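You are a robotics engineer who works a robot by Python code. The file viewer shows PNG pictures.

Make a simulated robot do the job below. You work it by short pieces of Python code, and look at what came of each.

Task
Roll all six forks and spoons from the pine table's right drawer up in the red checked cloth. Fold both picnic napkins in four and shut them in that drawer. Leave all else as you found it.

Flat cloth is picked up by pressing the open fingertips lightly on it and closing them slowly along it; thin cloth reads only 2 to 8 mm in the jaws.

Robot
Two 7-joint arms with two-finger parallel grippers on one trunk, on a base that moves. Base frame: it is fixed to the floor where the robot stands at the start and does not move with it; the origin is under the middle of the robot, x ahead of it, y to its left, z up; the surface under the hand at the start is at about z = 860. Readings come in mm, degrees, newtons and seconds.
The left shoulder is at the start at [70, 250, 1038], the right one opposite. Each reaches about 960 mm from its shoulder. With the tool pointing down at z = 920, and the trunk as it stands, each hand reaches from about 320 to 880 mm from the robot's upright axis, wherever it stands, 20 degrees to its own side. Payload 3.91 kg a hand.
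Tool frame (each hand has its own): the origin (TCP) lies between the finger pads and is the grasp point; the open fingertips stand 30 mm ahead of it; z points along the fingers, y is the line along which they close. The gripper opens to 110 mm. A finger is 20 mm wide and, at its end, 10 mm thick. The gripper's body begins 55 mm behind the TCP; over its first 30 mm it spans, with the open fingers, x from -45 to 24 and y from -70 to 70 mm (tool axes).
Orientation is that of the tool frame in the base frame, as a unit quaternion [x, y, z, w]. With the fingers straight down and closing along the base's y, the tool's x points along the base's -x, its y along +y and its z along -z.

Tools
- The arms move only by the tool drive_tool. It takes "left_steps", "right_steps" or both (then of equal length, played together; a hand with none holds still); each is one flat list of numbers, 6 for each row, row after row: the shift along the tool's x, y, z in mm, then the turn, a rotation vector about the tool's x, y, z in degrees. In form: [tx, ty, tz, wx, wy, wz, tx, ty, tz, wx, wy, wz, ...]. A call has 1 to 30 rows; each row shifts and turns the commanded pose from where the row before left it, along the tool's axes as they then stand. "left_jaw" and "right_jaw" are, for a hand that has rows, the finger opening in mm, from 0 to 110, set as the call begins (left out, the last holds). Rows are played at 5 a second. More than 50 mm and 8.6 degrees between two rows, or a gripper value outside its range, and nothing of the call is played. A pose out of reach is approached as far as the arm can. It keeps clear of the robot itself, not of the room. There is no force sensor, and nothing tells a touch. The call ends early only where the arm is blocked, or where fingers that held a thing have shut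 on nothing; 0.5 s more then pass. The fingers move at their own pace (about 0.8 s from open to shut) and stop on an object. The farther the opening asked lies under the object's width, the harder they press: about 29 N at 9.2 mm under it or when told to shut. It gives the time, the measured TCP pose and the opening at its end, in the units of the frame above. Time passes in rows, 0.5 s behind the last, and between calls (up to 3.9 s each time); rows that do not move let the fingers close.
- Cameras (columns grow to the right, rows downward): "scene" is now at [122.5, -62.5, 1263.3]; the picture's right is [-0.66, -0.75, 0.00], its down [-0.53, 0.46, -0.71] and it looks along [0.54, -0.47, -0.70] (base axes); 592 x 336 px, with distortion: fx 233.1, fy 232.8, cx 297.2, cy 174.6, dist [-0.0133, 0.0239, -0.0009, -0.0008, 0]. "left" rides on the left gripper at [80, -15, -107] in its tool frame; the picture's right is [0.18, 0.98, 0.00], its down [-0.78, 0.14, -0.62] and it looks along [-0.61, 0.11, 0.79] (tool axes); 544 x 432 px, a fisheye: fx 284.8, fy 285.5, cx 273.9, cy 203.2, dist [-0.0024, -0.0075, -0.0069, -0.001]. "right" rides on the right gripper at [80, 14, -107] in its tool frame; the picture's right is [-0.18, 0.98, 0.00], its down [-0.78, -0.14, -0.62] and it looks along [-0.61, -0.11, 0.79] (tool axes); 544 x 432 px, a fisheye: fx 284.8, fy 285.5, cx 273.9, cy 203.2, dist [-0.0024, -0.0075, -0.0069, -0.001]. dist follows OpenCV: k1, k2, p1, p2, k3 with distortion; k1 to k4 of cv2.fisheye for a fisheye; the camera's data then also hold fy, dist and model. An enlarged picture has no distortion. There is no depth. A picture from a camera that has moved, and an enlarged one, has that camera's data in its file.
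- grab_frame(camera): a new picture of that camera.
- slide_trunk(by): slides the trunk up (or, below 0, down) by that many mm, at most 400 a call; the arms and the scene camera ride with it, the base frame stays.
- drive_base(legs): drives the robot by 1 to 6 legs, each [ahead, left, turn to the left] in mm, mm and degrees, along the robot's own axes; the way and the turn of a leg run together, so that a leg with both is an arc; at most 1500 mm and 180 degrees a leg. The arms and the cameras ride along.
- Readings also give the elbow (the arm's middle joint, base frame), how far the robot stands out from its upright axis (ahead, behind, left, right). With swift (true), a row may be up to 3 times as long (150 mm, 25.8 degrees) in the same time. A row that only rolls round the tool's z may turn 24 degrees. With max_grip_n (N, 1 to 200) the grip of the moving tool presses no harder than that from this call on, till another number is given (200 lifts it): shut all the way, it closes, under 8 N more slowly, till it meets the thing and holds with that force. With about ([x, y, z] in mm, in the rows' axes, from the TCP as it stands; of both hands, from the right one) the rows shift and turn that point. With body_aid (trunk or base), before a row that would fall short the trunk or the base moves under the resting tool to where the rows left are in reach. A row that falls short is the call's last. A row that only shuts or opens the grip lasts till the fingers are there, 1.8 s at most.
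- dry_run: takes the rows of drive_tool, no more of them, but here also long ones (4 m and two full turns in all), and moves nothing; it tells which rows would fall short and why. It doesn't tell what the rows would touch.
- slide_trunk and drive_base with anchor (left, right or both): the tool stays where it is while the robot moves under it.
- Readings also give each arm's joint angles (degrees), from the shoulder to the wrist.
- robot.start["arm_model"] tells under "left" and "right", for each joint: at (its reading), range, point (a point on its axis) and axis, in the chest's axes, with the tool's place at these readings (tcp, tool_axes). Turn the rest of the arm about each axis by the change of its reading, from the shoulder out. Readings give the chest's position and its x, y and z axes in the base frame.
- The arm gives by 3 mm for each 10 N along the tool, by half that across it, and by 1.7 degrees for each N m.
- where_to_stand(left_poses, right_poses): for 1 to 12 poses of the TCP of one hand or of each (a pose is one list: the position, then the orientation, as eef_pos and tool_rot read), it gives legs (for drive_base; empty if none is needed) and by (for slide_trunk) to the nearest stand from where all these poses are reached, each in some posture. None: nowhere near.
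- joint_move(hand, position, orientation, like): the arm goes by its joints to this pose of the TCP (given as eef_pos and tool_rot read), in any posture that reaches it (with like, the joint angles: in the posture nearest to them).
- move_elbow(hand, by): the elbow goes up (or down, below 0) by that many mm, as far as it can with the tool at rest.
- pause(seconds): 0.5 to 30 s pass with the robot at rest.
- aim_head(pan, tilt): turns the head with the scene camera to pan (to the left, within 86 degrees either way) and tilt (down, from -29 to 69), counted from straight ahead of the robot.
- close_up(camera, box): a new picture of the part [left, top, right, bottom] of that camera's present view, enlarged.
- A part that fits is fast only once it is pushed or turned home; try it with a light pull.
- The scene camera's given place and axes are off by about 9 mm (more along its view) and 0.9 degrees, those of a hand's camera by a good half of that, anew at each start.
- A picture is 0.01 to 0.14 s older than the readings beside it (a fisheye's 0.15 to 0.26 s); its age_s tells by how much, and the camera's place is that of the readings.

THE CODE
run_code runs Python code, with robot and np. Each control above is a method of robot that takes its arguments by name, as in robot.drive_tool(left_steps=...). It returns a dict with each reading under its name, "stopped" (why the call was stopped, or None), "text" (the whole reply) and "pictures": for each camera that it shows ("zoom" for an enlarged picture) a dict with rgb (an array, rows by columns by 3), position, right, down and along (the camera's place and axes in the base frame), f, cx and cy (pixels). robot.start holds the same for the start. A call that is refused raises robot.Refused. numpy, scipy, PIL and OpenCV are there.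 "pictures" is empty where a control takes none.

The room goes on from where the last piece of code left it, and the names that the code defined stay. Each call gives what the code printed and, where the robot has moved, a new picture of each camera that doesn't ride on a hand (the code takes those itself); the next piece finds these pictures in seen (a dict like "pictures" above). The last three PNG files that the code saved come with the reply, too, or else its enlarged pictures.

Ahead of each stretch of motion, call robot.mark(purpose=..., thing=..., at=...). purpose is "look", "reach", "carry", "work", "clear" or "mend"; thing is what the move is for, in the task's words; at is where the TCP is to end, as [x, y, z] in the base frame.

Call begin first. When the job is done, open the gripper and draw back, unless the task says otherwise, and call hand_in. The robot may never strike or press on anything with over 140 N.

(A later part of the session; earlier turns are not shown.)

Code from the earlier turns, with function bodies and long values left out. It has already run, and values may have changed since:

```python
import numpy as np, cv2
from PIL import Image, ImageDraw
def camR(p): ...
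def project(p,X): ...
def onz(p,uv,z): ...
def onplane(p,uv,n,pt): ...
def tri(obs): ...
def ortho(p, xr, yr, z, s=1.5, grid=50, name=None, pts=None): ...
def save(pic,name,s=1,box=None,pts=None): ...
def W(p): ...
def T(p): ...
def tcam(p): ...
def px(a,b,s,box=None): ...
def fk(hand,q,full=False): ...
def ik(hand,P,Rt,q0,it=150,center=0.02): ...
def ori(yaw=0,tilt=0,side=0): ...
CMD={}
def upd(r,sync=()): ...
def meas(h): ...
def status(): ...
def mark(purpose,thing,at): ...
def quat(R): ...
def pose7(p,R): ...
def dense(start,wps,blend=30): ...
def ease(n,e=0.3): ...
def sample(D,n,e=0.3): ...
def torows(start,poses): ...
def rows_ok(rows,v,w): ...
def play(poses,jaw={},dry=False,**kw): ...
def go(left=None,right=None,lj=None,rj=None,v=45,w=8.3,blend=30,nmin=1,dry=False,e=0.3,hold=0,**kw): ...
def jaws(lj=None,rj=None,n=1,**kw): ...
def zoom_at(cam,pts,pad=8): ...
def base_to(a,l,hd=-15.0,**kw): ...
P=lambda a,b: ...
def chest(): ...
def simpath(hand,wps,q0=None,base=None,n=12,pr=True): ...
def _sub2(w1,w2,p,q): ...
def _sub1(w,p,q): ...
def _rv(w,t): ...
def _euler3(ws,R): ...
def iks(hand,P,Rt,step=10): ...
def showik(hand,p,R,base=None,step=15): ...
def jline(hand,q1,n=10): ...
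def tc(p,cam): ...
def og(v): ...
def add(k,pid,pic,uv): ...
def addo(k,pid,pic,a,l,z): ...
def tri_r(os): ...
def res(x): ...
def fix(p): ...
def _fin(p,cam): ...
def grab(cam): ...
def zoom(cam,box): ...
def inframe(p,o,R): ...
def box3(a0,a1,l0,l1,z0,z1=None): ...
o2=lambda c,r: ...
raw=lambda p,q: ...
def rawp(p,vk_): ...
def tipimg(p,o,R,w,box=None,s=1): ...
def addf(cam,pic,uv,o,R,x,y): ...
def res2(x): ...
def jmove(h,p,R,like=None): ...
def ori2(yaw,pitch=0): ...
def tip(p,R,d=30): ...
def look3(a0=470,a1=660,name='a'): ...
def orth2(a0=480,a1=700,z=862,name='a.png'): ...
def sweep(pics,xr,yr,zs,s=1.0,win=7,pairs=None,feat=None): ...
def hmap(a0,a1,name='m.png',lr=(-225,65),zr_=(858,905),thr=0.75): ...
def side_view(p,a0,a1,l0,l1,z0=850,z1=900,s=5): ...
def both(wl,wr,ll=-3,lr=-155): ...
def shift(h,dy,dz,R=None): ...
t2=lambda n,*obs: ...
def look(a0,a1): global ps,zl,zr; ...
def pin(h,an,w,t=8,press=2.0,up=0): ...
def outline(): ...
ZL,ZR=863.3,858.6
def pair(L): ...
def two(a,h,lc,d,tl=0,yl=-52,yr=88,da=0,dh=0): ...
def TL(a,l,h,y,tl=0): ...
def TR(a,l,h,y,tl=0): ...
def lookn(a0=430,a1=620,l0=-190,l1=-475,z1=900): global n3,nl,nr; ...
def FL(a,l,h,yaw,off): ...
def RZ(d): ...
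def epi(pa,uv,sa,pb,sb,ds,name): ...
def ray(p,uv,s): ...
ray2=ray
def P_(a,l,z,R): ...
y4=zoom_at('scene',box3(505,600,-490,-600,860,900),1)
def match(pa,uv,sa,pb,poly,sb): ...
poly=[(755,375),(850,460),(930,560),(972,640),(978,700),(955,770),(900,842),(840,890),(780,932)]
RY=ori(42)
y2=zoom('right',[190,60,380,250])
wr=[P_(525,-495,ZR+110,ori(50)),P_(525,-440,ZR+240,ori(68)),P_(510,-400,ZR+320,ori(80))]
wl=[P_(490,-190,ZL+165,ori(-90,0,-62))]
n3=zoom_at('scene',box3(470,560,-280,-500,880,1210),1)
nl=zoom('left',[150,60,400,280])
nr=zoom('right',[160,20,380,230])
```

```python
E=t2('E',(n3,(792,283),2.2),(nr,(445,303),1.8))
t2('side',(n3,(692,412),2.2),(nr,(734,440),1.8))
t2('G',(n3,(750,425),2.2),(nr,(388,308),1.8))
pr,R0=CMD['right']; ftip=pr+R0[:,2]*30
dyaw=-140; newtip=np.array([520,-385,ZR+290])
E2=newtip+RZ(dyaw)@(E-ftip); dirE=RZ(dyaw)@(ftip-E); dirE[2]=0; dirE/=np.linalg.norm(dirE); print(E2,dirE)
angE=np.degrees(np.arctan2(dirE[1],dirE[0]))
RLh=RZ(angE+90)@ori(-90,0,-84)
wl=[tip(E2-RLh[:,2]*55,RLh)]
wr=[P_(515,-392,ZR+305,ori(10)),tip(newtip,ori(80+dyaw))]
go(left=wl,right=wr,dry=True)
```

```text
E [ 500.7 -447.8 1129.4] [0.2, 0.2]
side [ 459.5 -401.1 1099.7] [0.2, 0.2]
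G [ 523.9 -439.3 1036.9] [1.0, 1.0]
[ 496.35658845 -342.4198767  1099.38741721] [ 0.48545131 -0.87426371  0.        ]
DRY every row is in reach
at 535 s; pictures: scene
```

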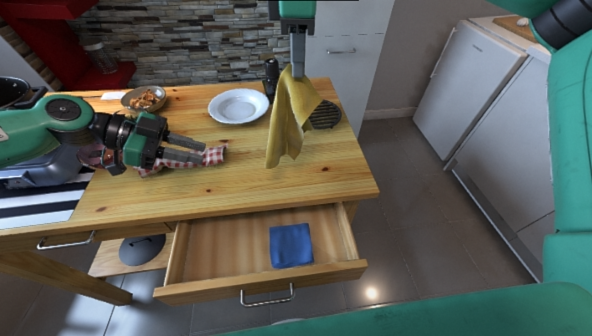

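```python
dyaw=-150
E2=newtip+RZ(dyaw)@(E-ftip)
def frame(z,y):
    z=np.array(z,float); z/=np.linalg.norm(z); y=np.array(y,float); y-=z*(y@z); y/=np.linalg.norm(y); return np.stack([np.cross(y,z),y,z],1)
RLh=frame((np.cos(np.radians(-50)),np.sin(np.radians(-50)),0),(0.72,0.60,0.34)); print(RLh.round(2),E2)
wl=[tip(E2-RLh[:,2]*50,RLh)]
wr=[P_(515,-392,ZR+305,ori(5)),tip(newtip,ori(80+dyaw))]
go(left=wl,right=wr,dry=True)
mark('reach','yellow picnic napkin',tip(E2+RLh[:,2]*25,RLh)[0])
go(left=wl,right=wr,lj=32,v=28,w=8.3); status()
z0=zoom_at('scene',box3(460,540,-290,-430,1030,1160),1); save(z0,'a.png',2)
z1=zoom('left',[190,90,380,280]); save(z1,'b.png',1.8)
z2=zoom('right',[180,30,380,220]); save(z2,'c.png',1.8)
```

```text
[[ 0.26  0.72  0.64]
 [ 0.22  0.6  -0.77]
 [-0.94  0.34  0.  ]] [ 504.10974582 -338.96112912 1099.38741721]
DRY every row is in reach
left T [ 454.2 -275.9 1099.2] z [ 0.64 -0.77  0.  ] y [0.72 0.6  0.34] w 31.8 err [ 1.5  1.7 -0.2] 0.2 q [ 114.   46. -132.  140.  143.   48.  -70.] elb [ 309.  196. 1275.]
right T [ 518.  -386.3 1178.6] z [ 0. -0. -1.] y [0.94 0.34 0.  ] w 1.8 err [-2.  -1.3  0. ] 0.1 q [ 125.   24. -105.   96.  121.  -87.  137.] elb [ 354. -722. 1377.]
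base T [ -27.7 -330.9] -14.5 chest z 1167.3 clock 540.0 stopped None out [610.0, 290.0, 610.0, 470.0]
at 541 s; pictures: scene, a.png, b.png, c.png
```

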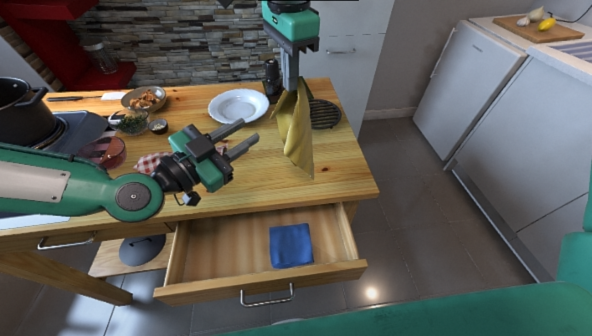

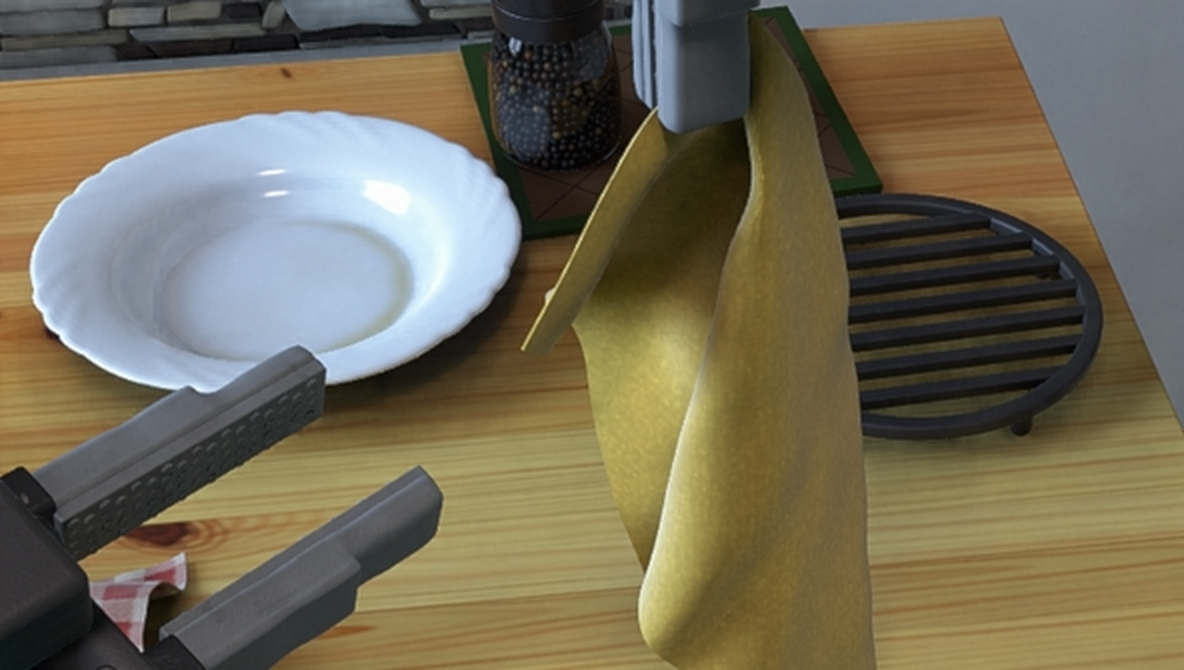

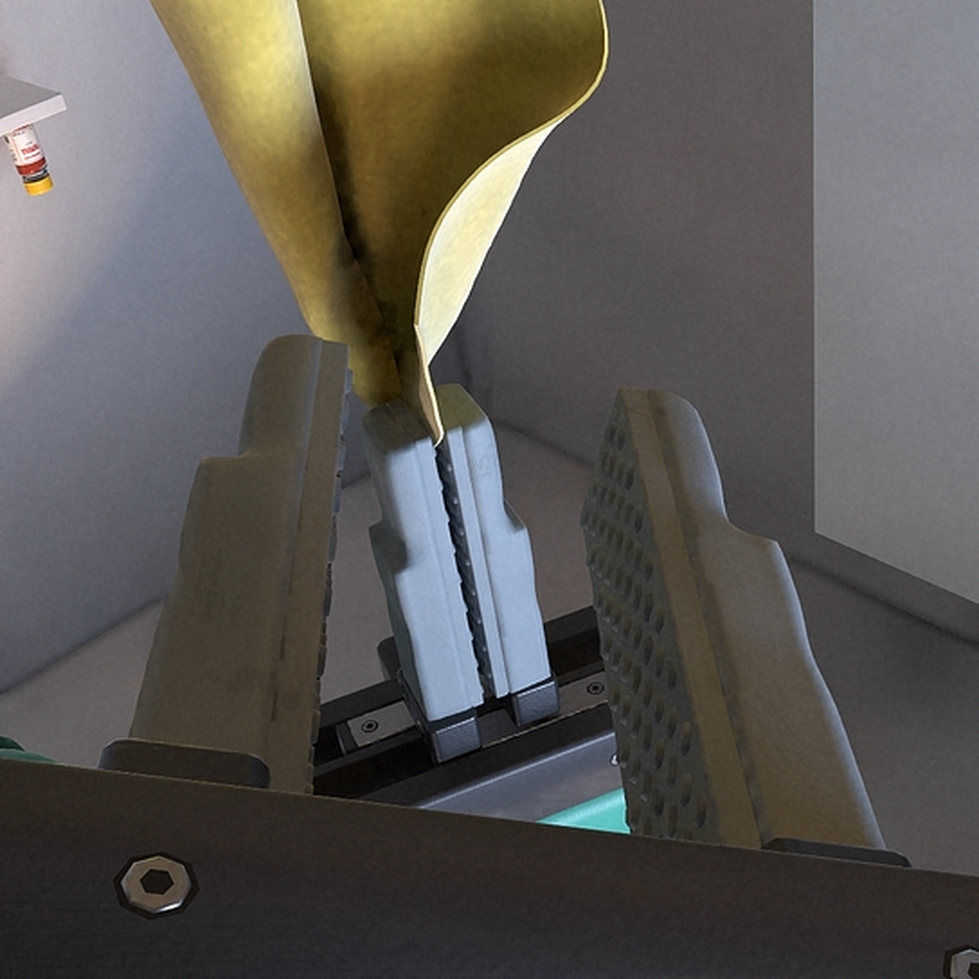

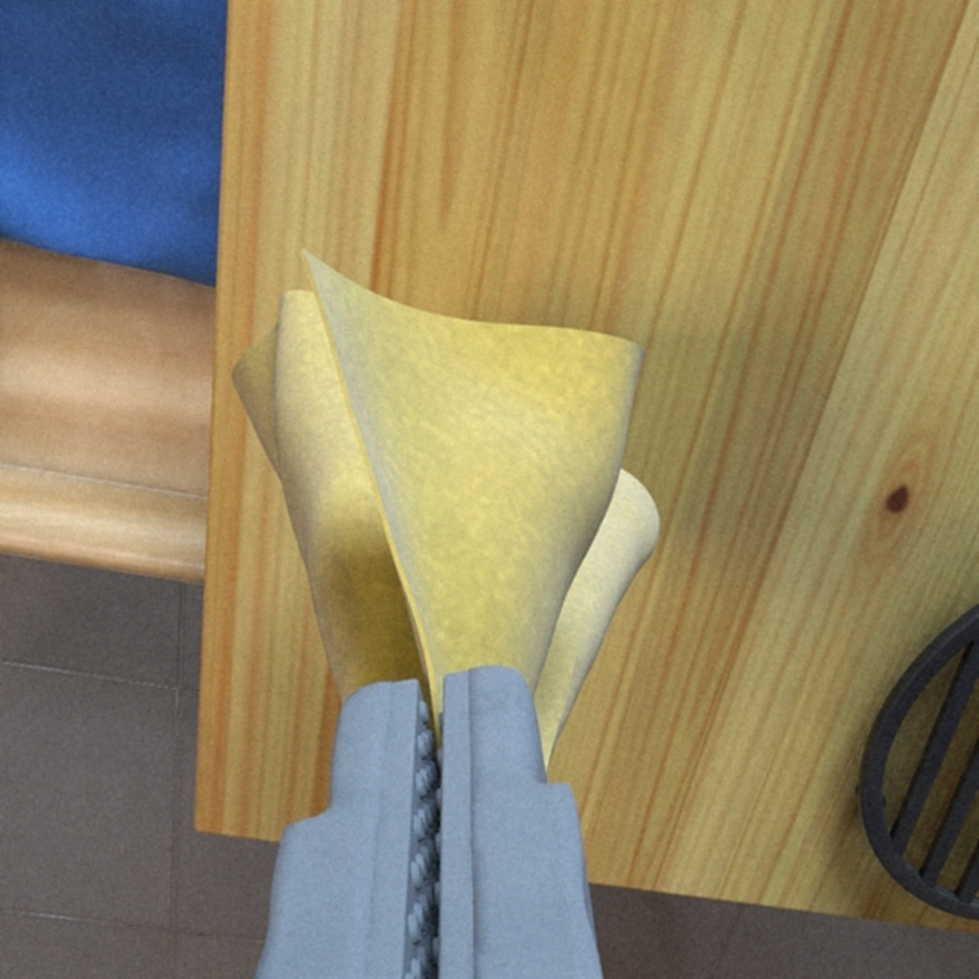

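```python
E3=t2('E',(z0,(521,350),2),(z1,(415,324),1.8),(z2,(303,249),1.8))
o,d=ray2(z1,(415,324),1.8); El=o+d*((E3-o)@d); print(El.round(1))
g=El+RLh[:,2]*25+RLh[:,1]*2
go(left=[tip(g-RLh[:,2]*35,RLh),tip(g,RLh)],lj=23,v=15,blend=15)
z1=zoom('left',[190,90,380,280]); save(z1,'b.png',1.6)
jaws(lj=0,n=1,max_grip_n=20); status()
z0=zoom_at('scene',box3(460,540,-290,-430,1030,1160),1); save(z0,'a.png',2)
z2=zoom('right',[180,30,380,220]); save(z2,'c.png',1.6)
```

```text
E [ 492.1 -339.3 1104.6] [1.2, 2.6, 1.9]
[ 494.  -337.7 1105.2]
left T [ 493.  -330.8 1105.9] z [ 0.64 -0.77  0.  ] y [0.72 0.61 0.34] w 1.8 err [0.8 1.9 0. ] 0.3 q [ 114.   35. -127.  132.  149.   49.  -68.] elb [ 353.  136. 1292.]
right T [ 518.4 -386.2 1178.5] z [ 0. -0. -1.] y [0.94 0.34 0.  ] w 1.8 err [-1.6 -1.2 -0.1] 0.1 q [ 125.   24. -105.   96.  121.  -87.  137.] elb [ 355. -722. 1377.]
base T [ -27.7 -330.9] -14.5 chest z 1167.3 clock 543.9 stopped None out [610.0, 290.0, 550.0, 470.0]
at 544 s; pictures: scene, b.png, a.png, c.png
```

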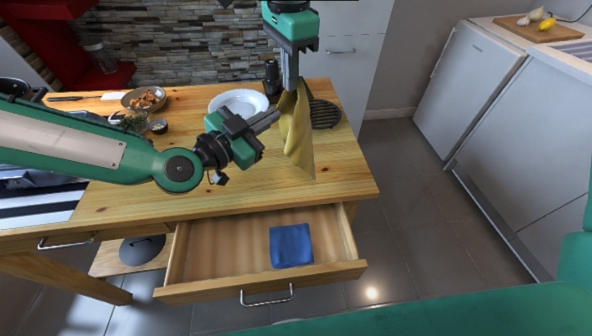

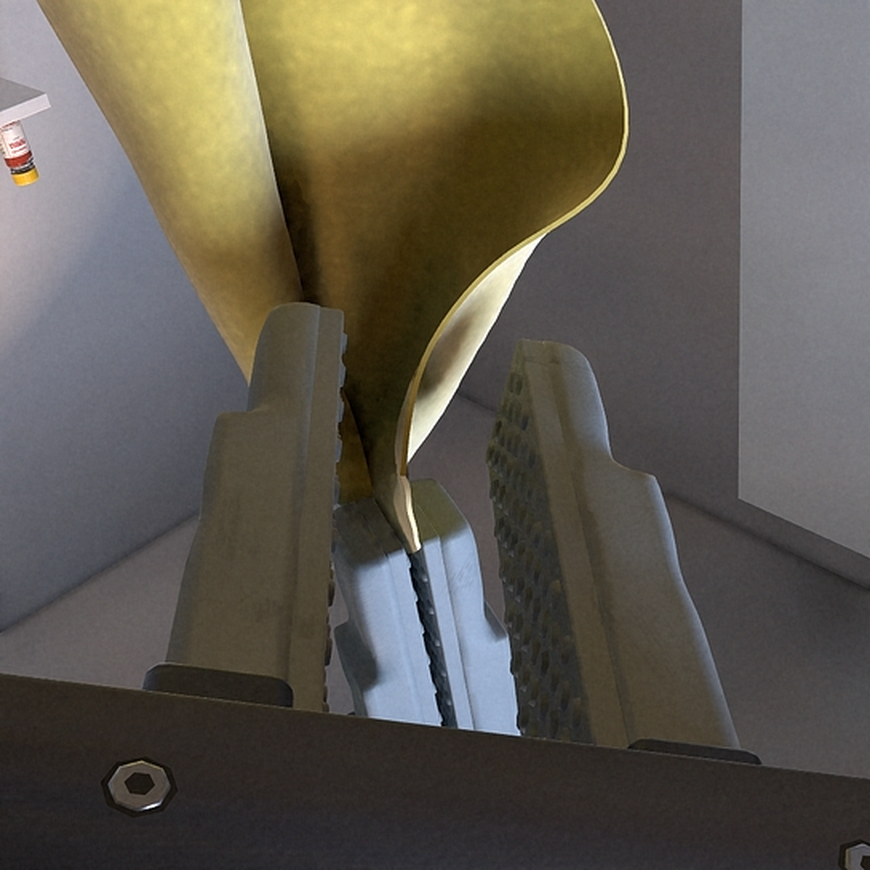

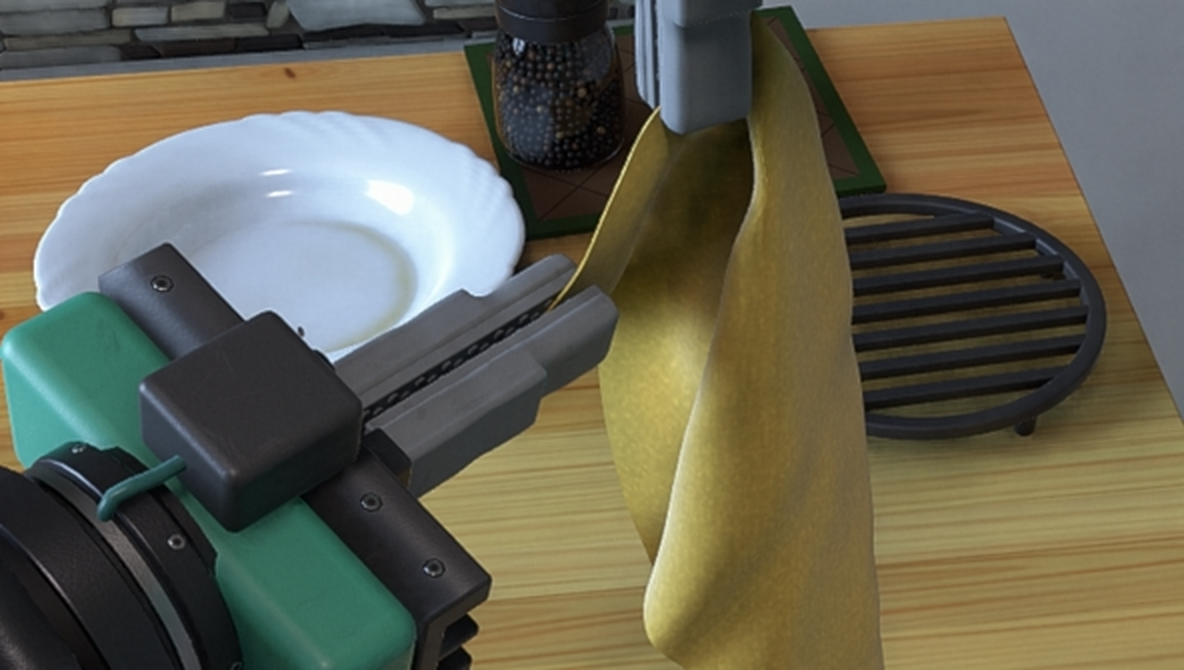

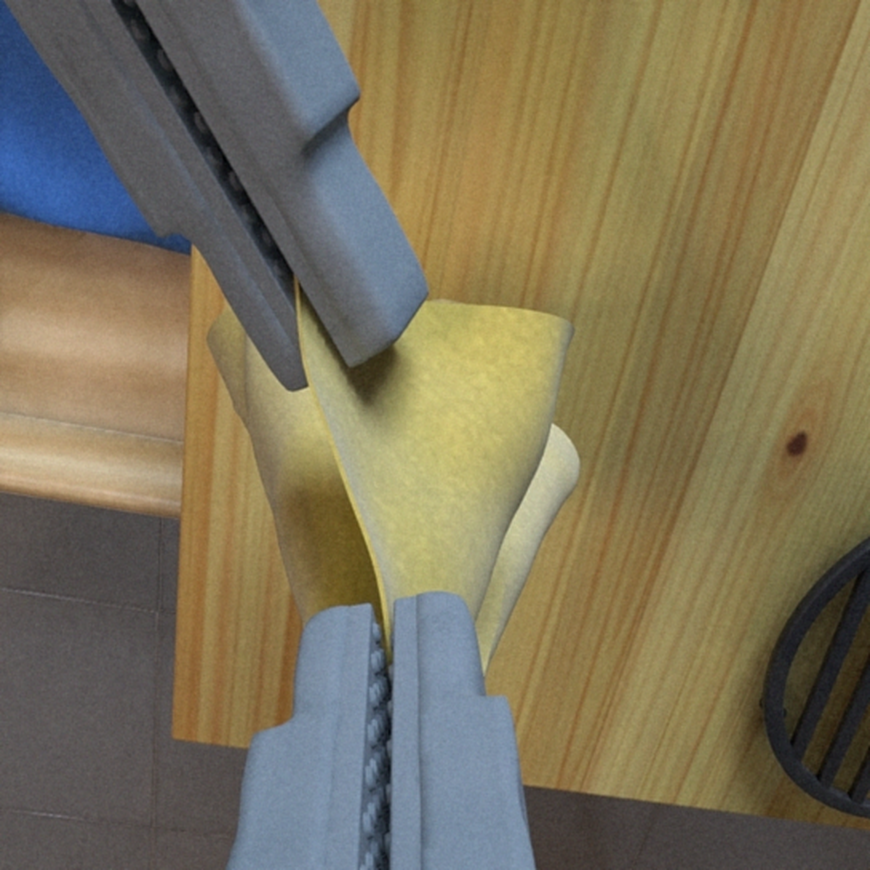

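```python
wl=[tip((508,-325,1135),RZ(22)@ori(-90,0,-62)),P_(505,-295,ZL+315,RZ(8)@ori(-90,0,-25)),P_(500,-290,ZL+338,ori(-90,0,0))]
wr=[P_(522,-440,ZR+320,ori(-55,0,5)),P_(510,-490,ZR+250,ori(15,0,30)),P_(495,-420,ZR+165,ori(90,0,65))]
go(left=wl,right=wr,dry=True)
mark('work','yellow picnic napkin',wl[-1][0])
jaws(rj=28,n=1,max_grip_n=20)
go(right=[P_(522,-405,ZR+322,ori(-68))],v=25)
go(left=wl,right=wr,v=28,w=8.3); status()
n3=zoom_at('scene',box3(470,560,-200,-400,870,1210),1); save(n3,'a.png',2.2)
nl=zoom('left',[170,20,380,230]); save(nl,'b.png',1.8)
nr=zoom('right',[150,40,400,280]); save(nr,'c.png',1.8)
```

```text
DRY every row is in reach
left T [ 501.6 -287.5 1231. ] z [-0.  0. -1.] y [ 1.  0. -0.] w 1.8 err [ 1.6  2.5 -0.3] 0.1 q [ 140.   17. -118.   92.  137.  -82.  -31.] elb [ 294.   22. 1458.]
right T [ 493.6 -447.6 1036.8] z [ 0.    0.9  -0.43] y [-1.  0.  0.] w 27.8 err [-1.4 -0.4  0.5] 0.5 q [ 70.  58. -73. 115. 127. -45. -54.] elb [ 261. -909. 1095.]
base T [ -27.7 -330.9] -14.5 chest z 1166.7 clock 553.4 stopped None out [590.0, 290.0, 430.0, 660.0]
at 556 s; pictures: scene, a.png, b.png, c.png
```

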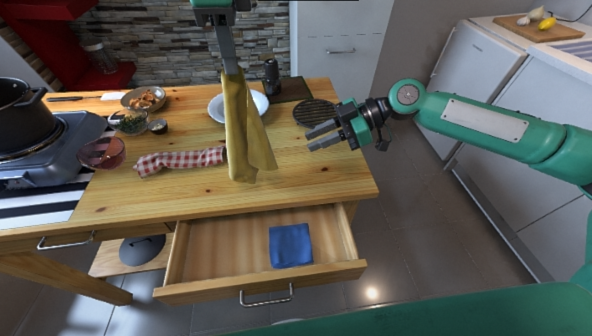

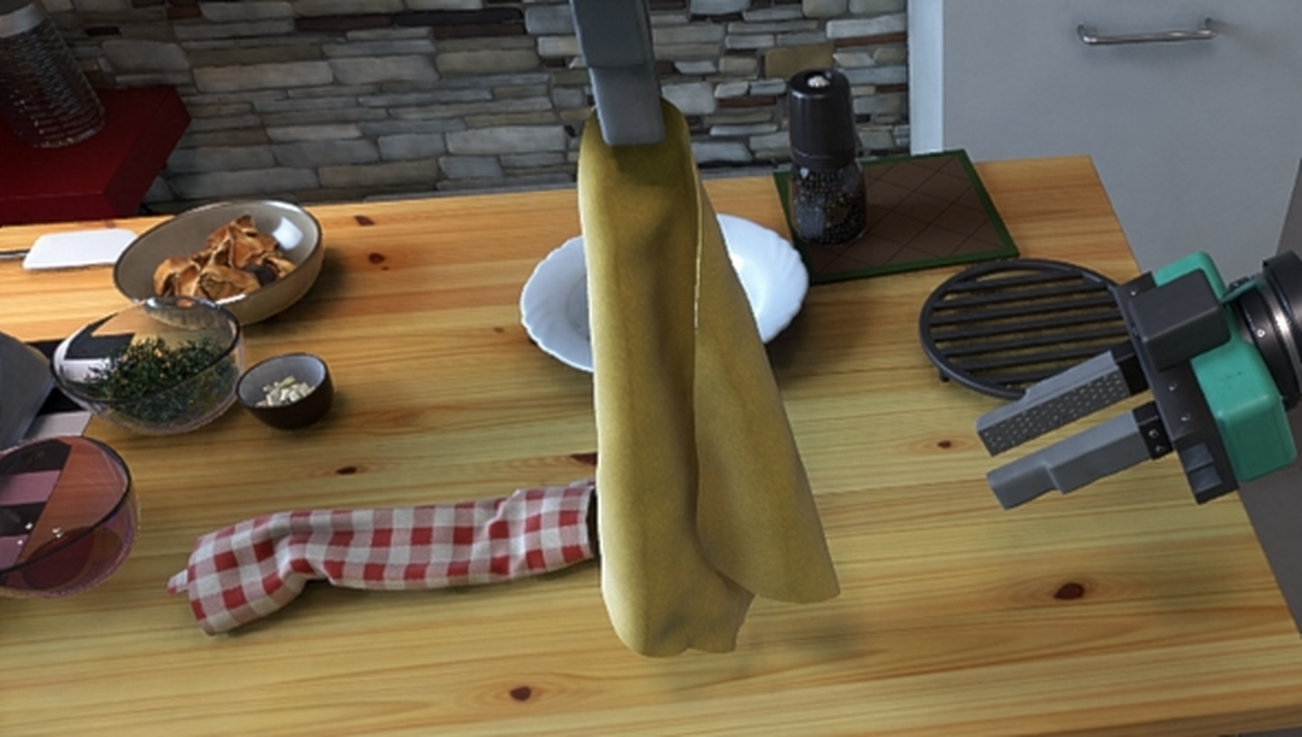

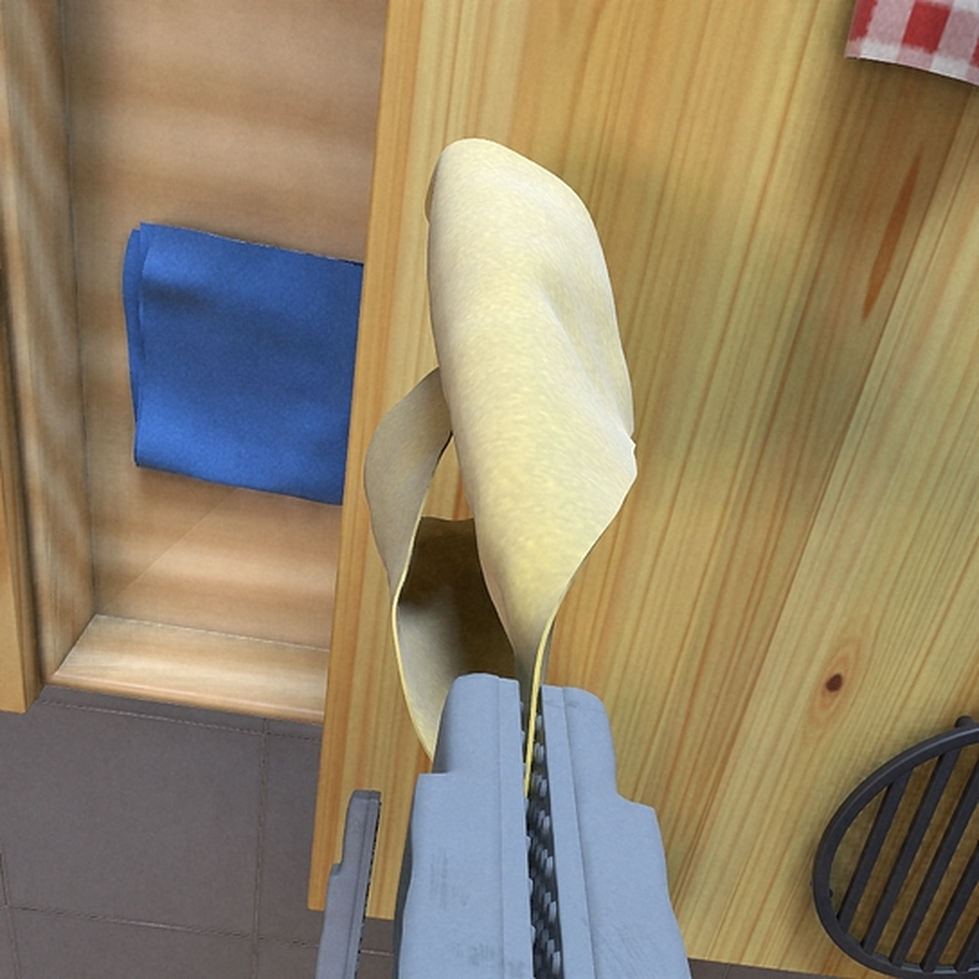

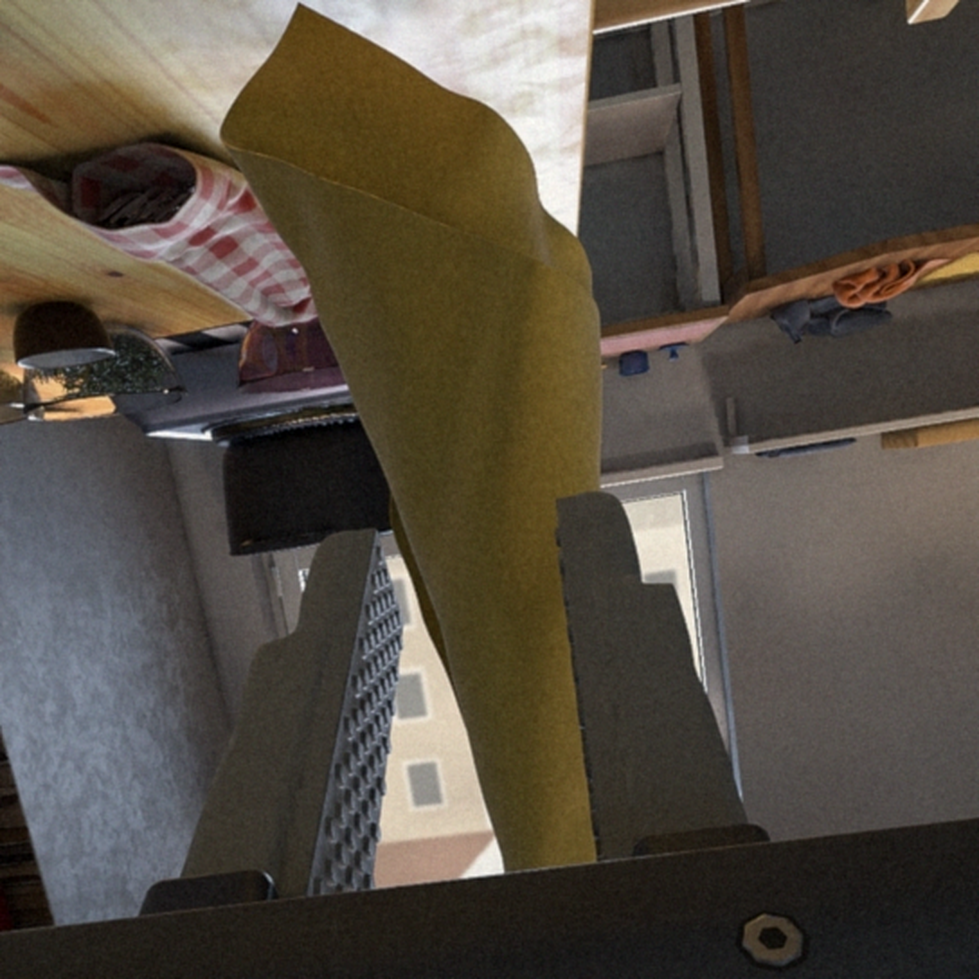

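```python
z0=zoom_at('scene',box3(470,540,-250,-370,900,1030),1); save(z0,'a.png',2.2)
z1=zoom('left',[235,45,320,170]); save(z1,'b.png',2)
z2=zoom('right',[180,30,330,190]); save(z2,'c.png',2)
```

```text
at 558 s; pictures: a.png, b.png, c.png
```

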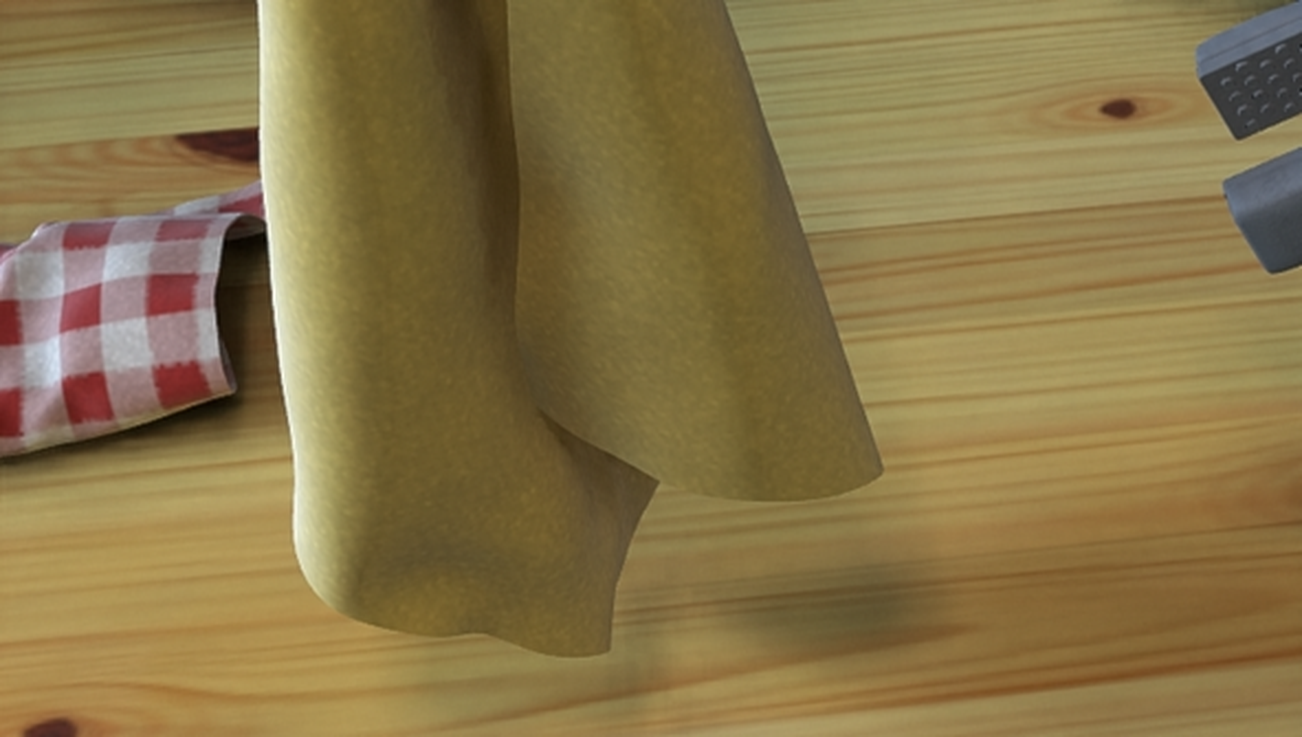

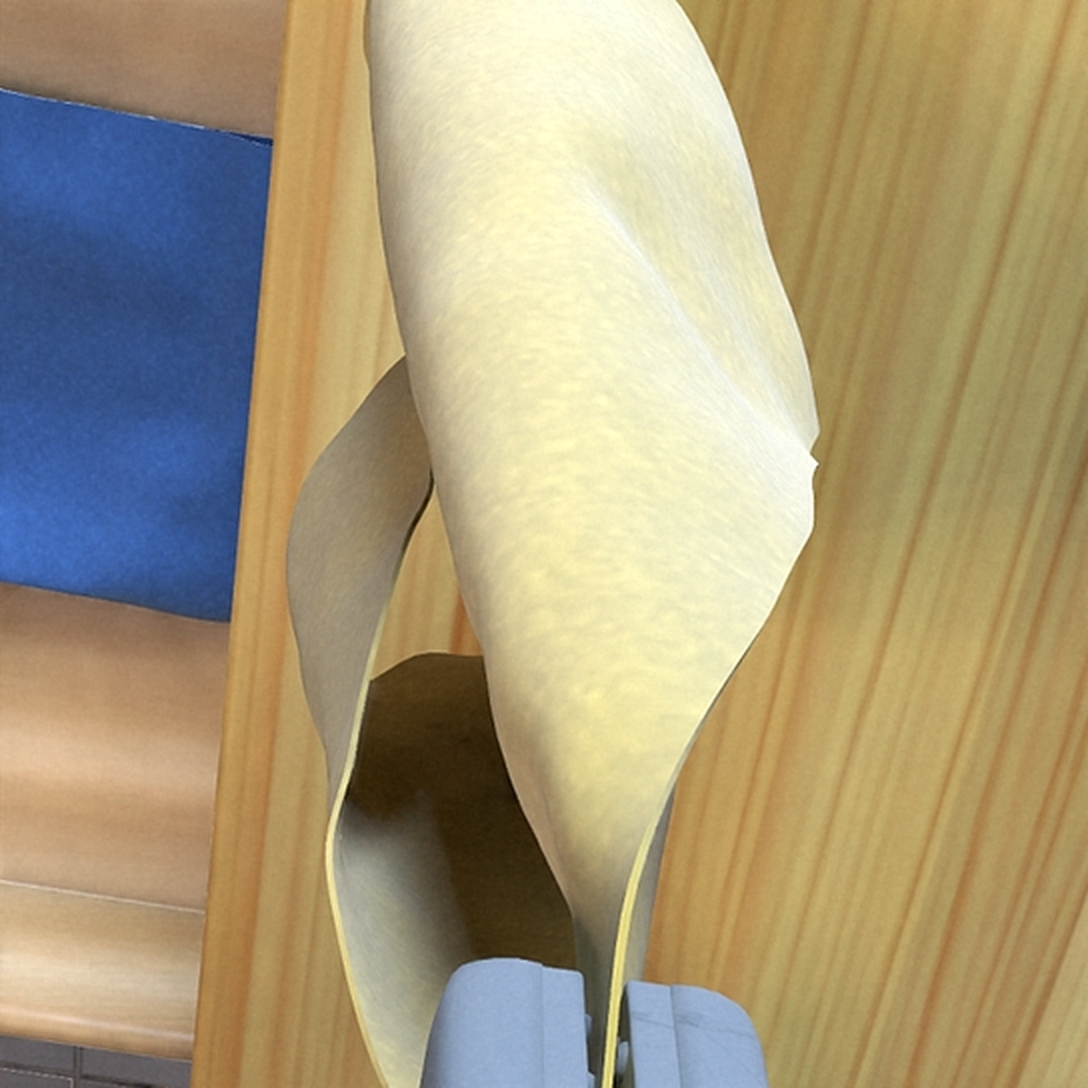

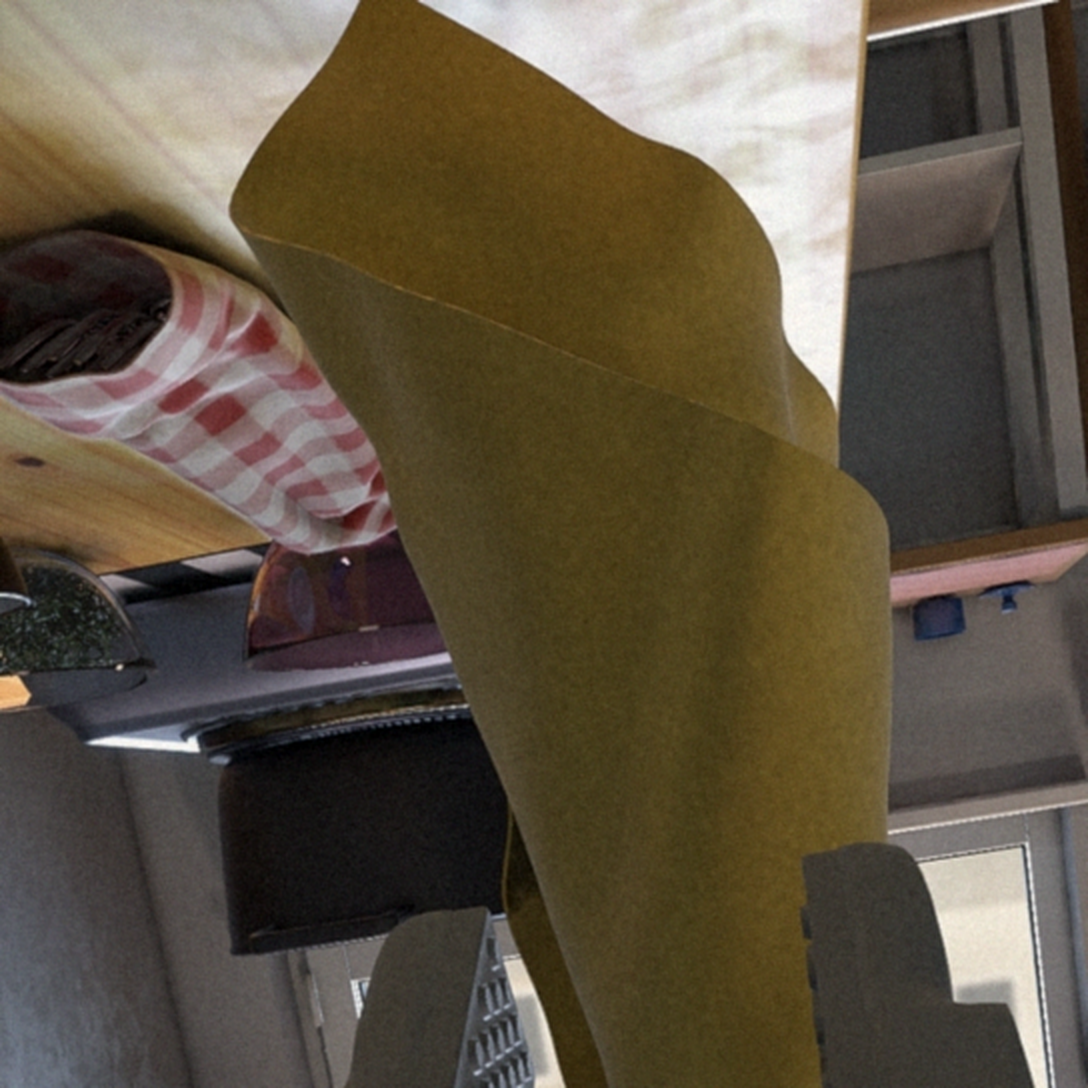

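```python
import inspect
status()
s=grab('scene'); l=grab('left'); r=grab('right')
save(s,'s.png',2); save(l,'l.png',2); save(r,'r.png',2)
```

```text
left T [ 501.6 -287.5 1231. ] z [-0.  0. -1.] y [ 1.  0. -0.] w 1.8 err [ 1.6  2.5 -0.3] 0.1 q [ 140.   17. -118.   92.  137.  -82.  -31.] elb [ 294.   22. 1458.]
right T [ 493.6 -447.6 1036.8] z [ 0.    0.9  -0.43] y [-1.  0.  0.] w 27.8 err [-1.4 -0.4  0.5] 0.5 q [ 70.  58. -73. 115. 127. -45. -54.] elb [ 261. -909. 1095.]
base T [ -27.7 -330.9] -14.5 chest z 1166.7 clock 553.4 stopped None out [590.0, 290.0, 430.0, 660.0]
at 558 s; pictures: s.png, l.png, r.png
```

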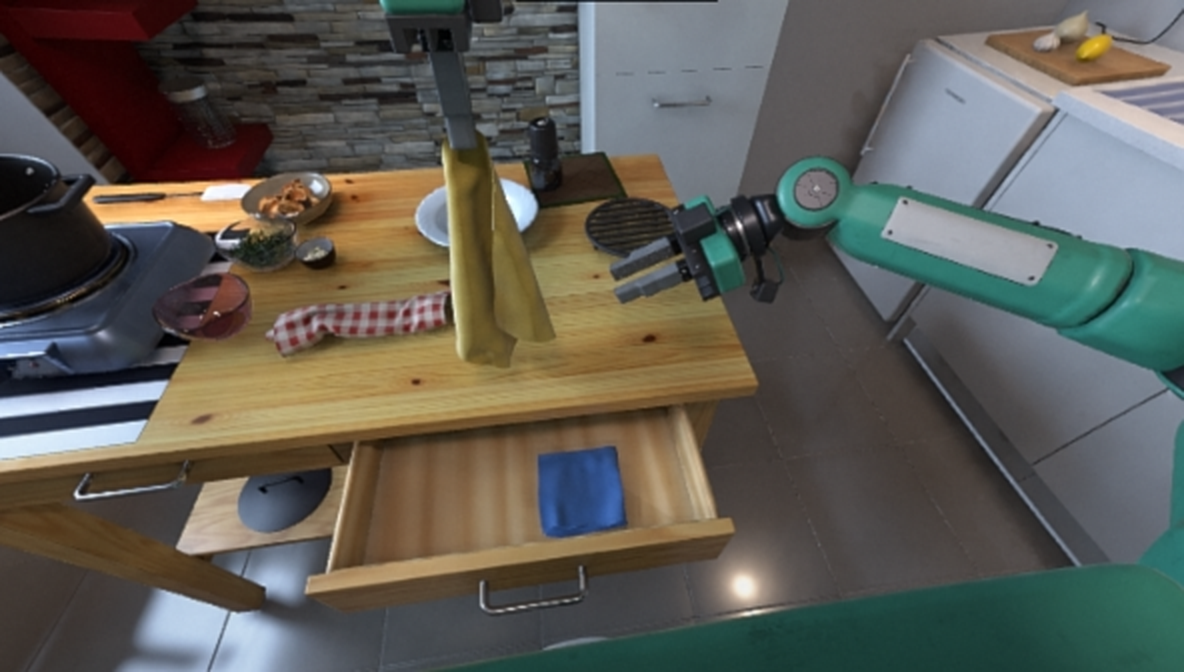

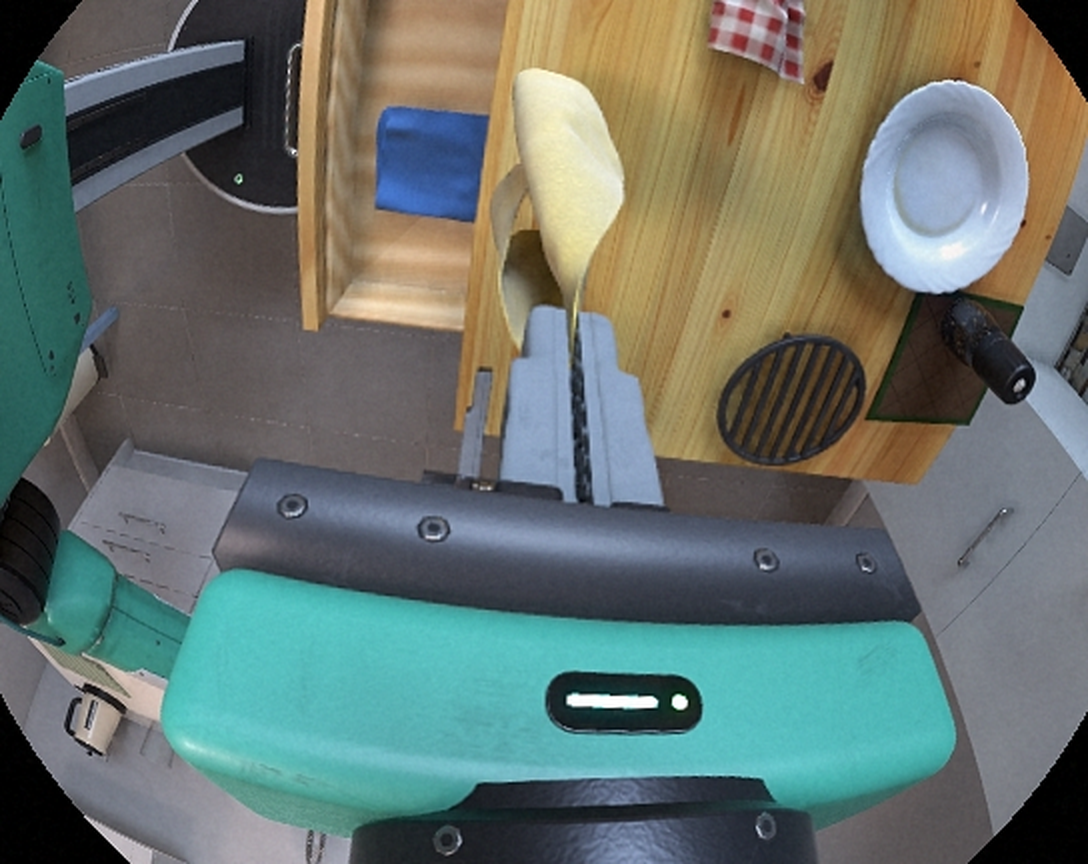

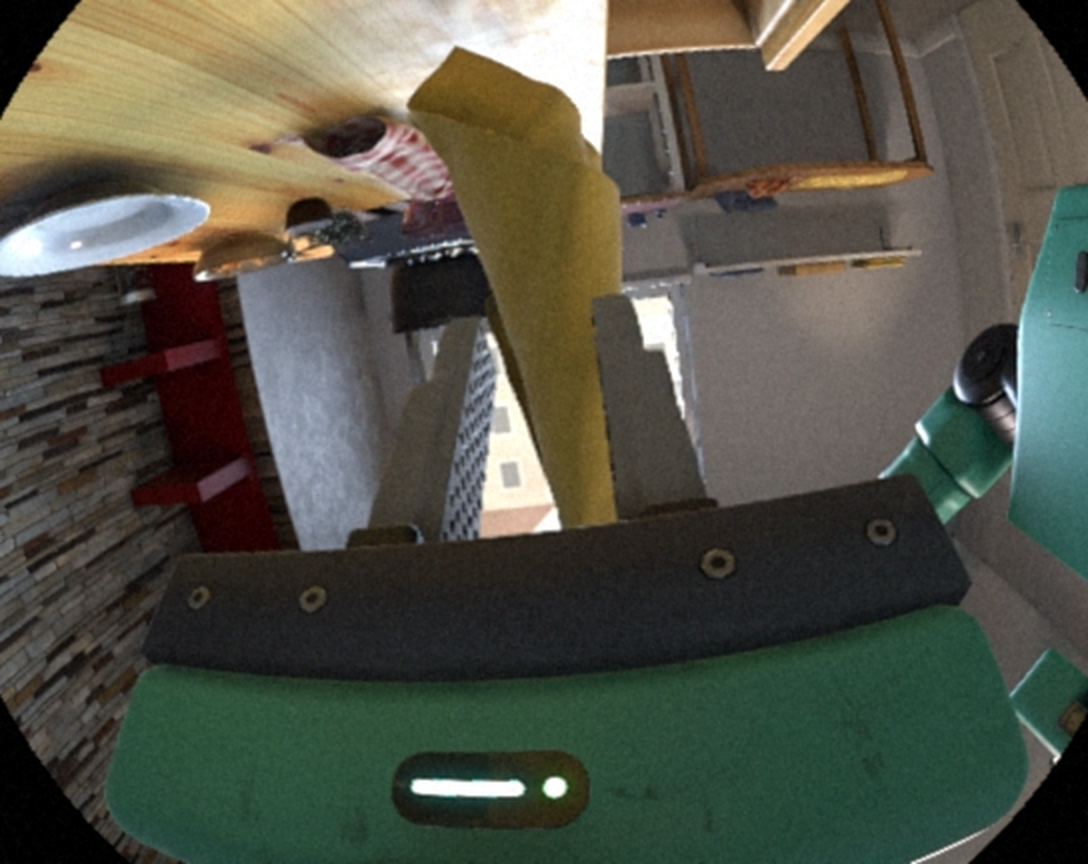

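```python
for yaw,tl,sd in [(-90,0,45),(-90,-15,45),(-90,0,35),(-90,-20,30)]:
    R=ori(yaw,tl,sd)
    print(yaw,tl,sd,np.round(R.as_matrix() if hasattr(R,'as_matrix') else R,2).T.tolist())
    try:
        r_=go(left=[P_(500,-250,ZL+365,R)],dry=True)
    except Exception as e: print('ERR',e)
print([ (j['range']) for j in robot.start['arm_model']['left']['joints']] if 'joints' in robot.start['arm_model']['left'] else robot.start['arm_model']['left'].keys())
```

```text
-90 0 45 [[-0.0, 0.71, 0.71], [1.0, 0.0, 0.0], [0.0, 0.71, -0.71]]
DRY every row is in reach
-90 -15 45 [[-0.0, 0.71, 0.71], [0.97, 0.18, -0.18], [-0.26, 0.68, -0.68]]
DRY every row is in reach
-90 0 35 [[-0.0, 0.82, 0.57], [1.0, 0.0, 0.0], [0.0, 0.57, -0.82]]
DRY every row is in reach
-90 -20 30 [[-0.0, 0.87, 0.5], [0.94, 0.17, -0.3], [-0.34, 0.47, -0.81]]
DRY every row is in reach
dict_keys(['at', 'range', 'point', 'axis', 'slides', 'tcp', 'tool_axes'])
at 558 s; pictures: scene
```

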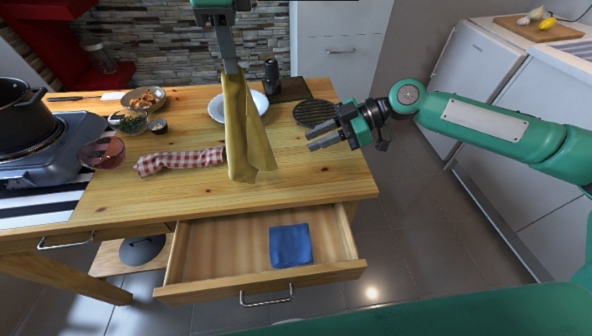

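```python
print(robot.start['arm_model']['left']['range'])
R=ori(-90,-15,42)
mark('carry','yellow napkin (present its next corner)',P_(490,-275,ZL+365,R)[0])
go(left=[P_(490,-275,ZL+365,R)],v=25,w=5,hold=3)
status()
z0=zoom_at('scene',box3(440,540,-190,-380,900,1230),6); save(z0,'a.png',1.8)
l=grab('left'); r=grab('right'); save(l,'l.png',2); save(r,'r.png',2)
```

```text
[[-66.0, 170.0], [-23.0, 147.0], [-147.0, 147.0], [2.0, 144.0], [-164.0, 164.0], [-115.0, 115.0], [-172.0, 172.0]]
left T [ 498.8 -291.8 1250.1] z [-0.26  0.65 -0.72] y [ 0.97  0.17 -0.19] w 1.8 err [1.1 2.6 0.3] 0.1 q [ 143.   -9. -136.   73.  144. -115.  -39.] elb [ 288. -156. 1472.]
right T [ 494.1 -447.6 1036.5] z [ 0.    0.9  -0.43] y [-1.  0.  0.] w 27.8 err [-0.9 -0.4  0.2] 0.4 q [ 70.  58. -73. 115. 127. -45. -54.] elb [ 262. -909. 1094.]
base T [ -27.7 -330.9] -14.5 chest z 1166.5 clock 560.9 stopped None out [640.0, 290.0, 320.0, 660.0]
at 562 s; pictures: scene, a.png, l.png, r.png
```

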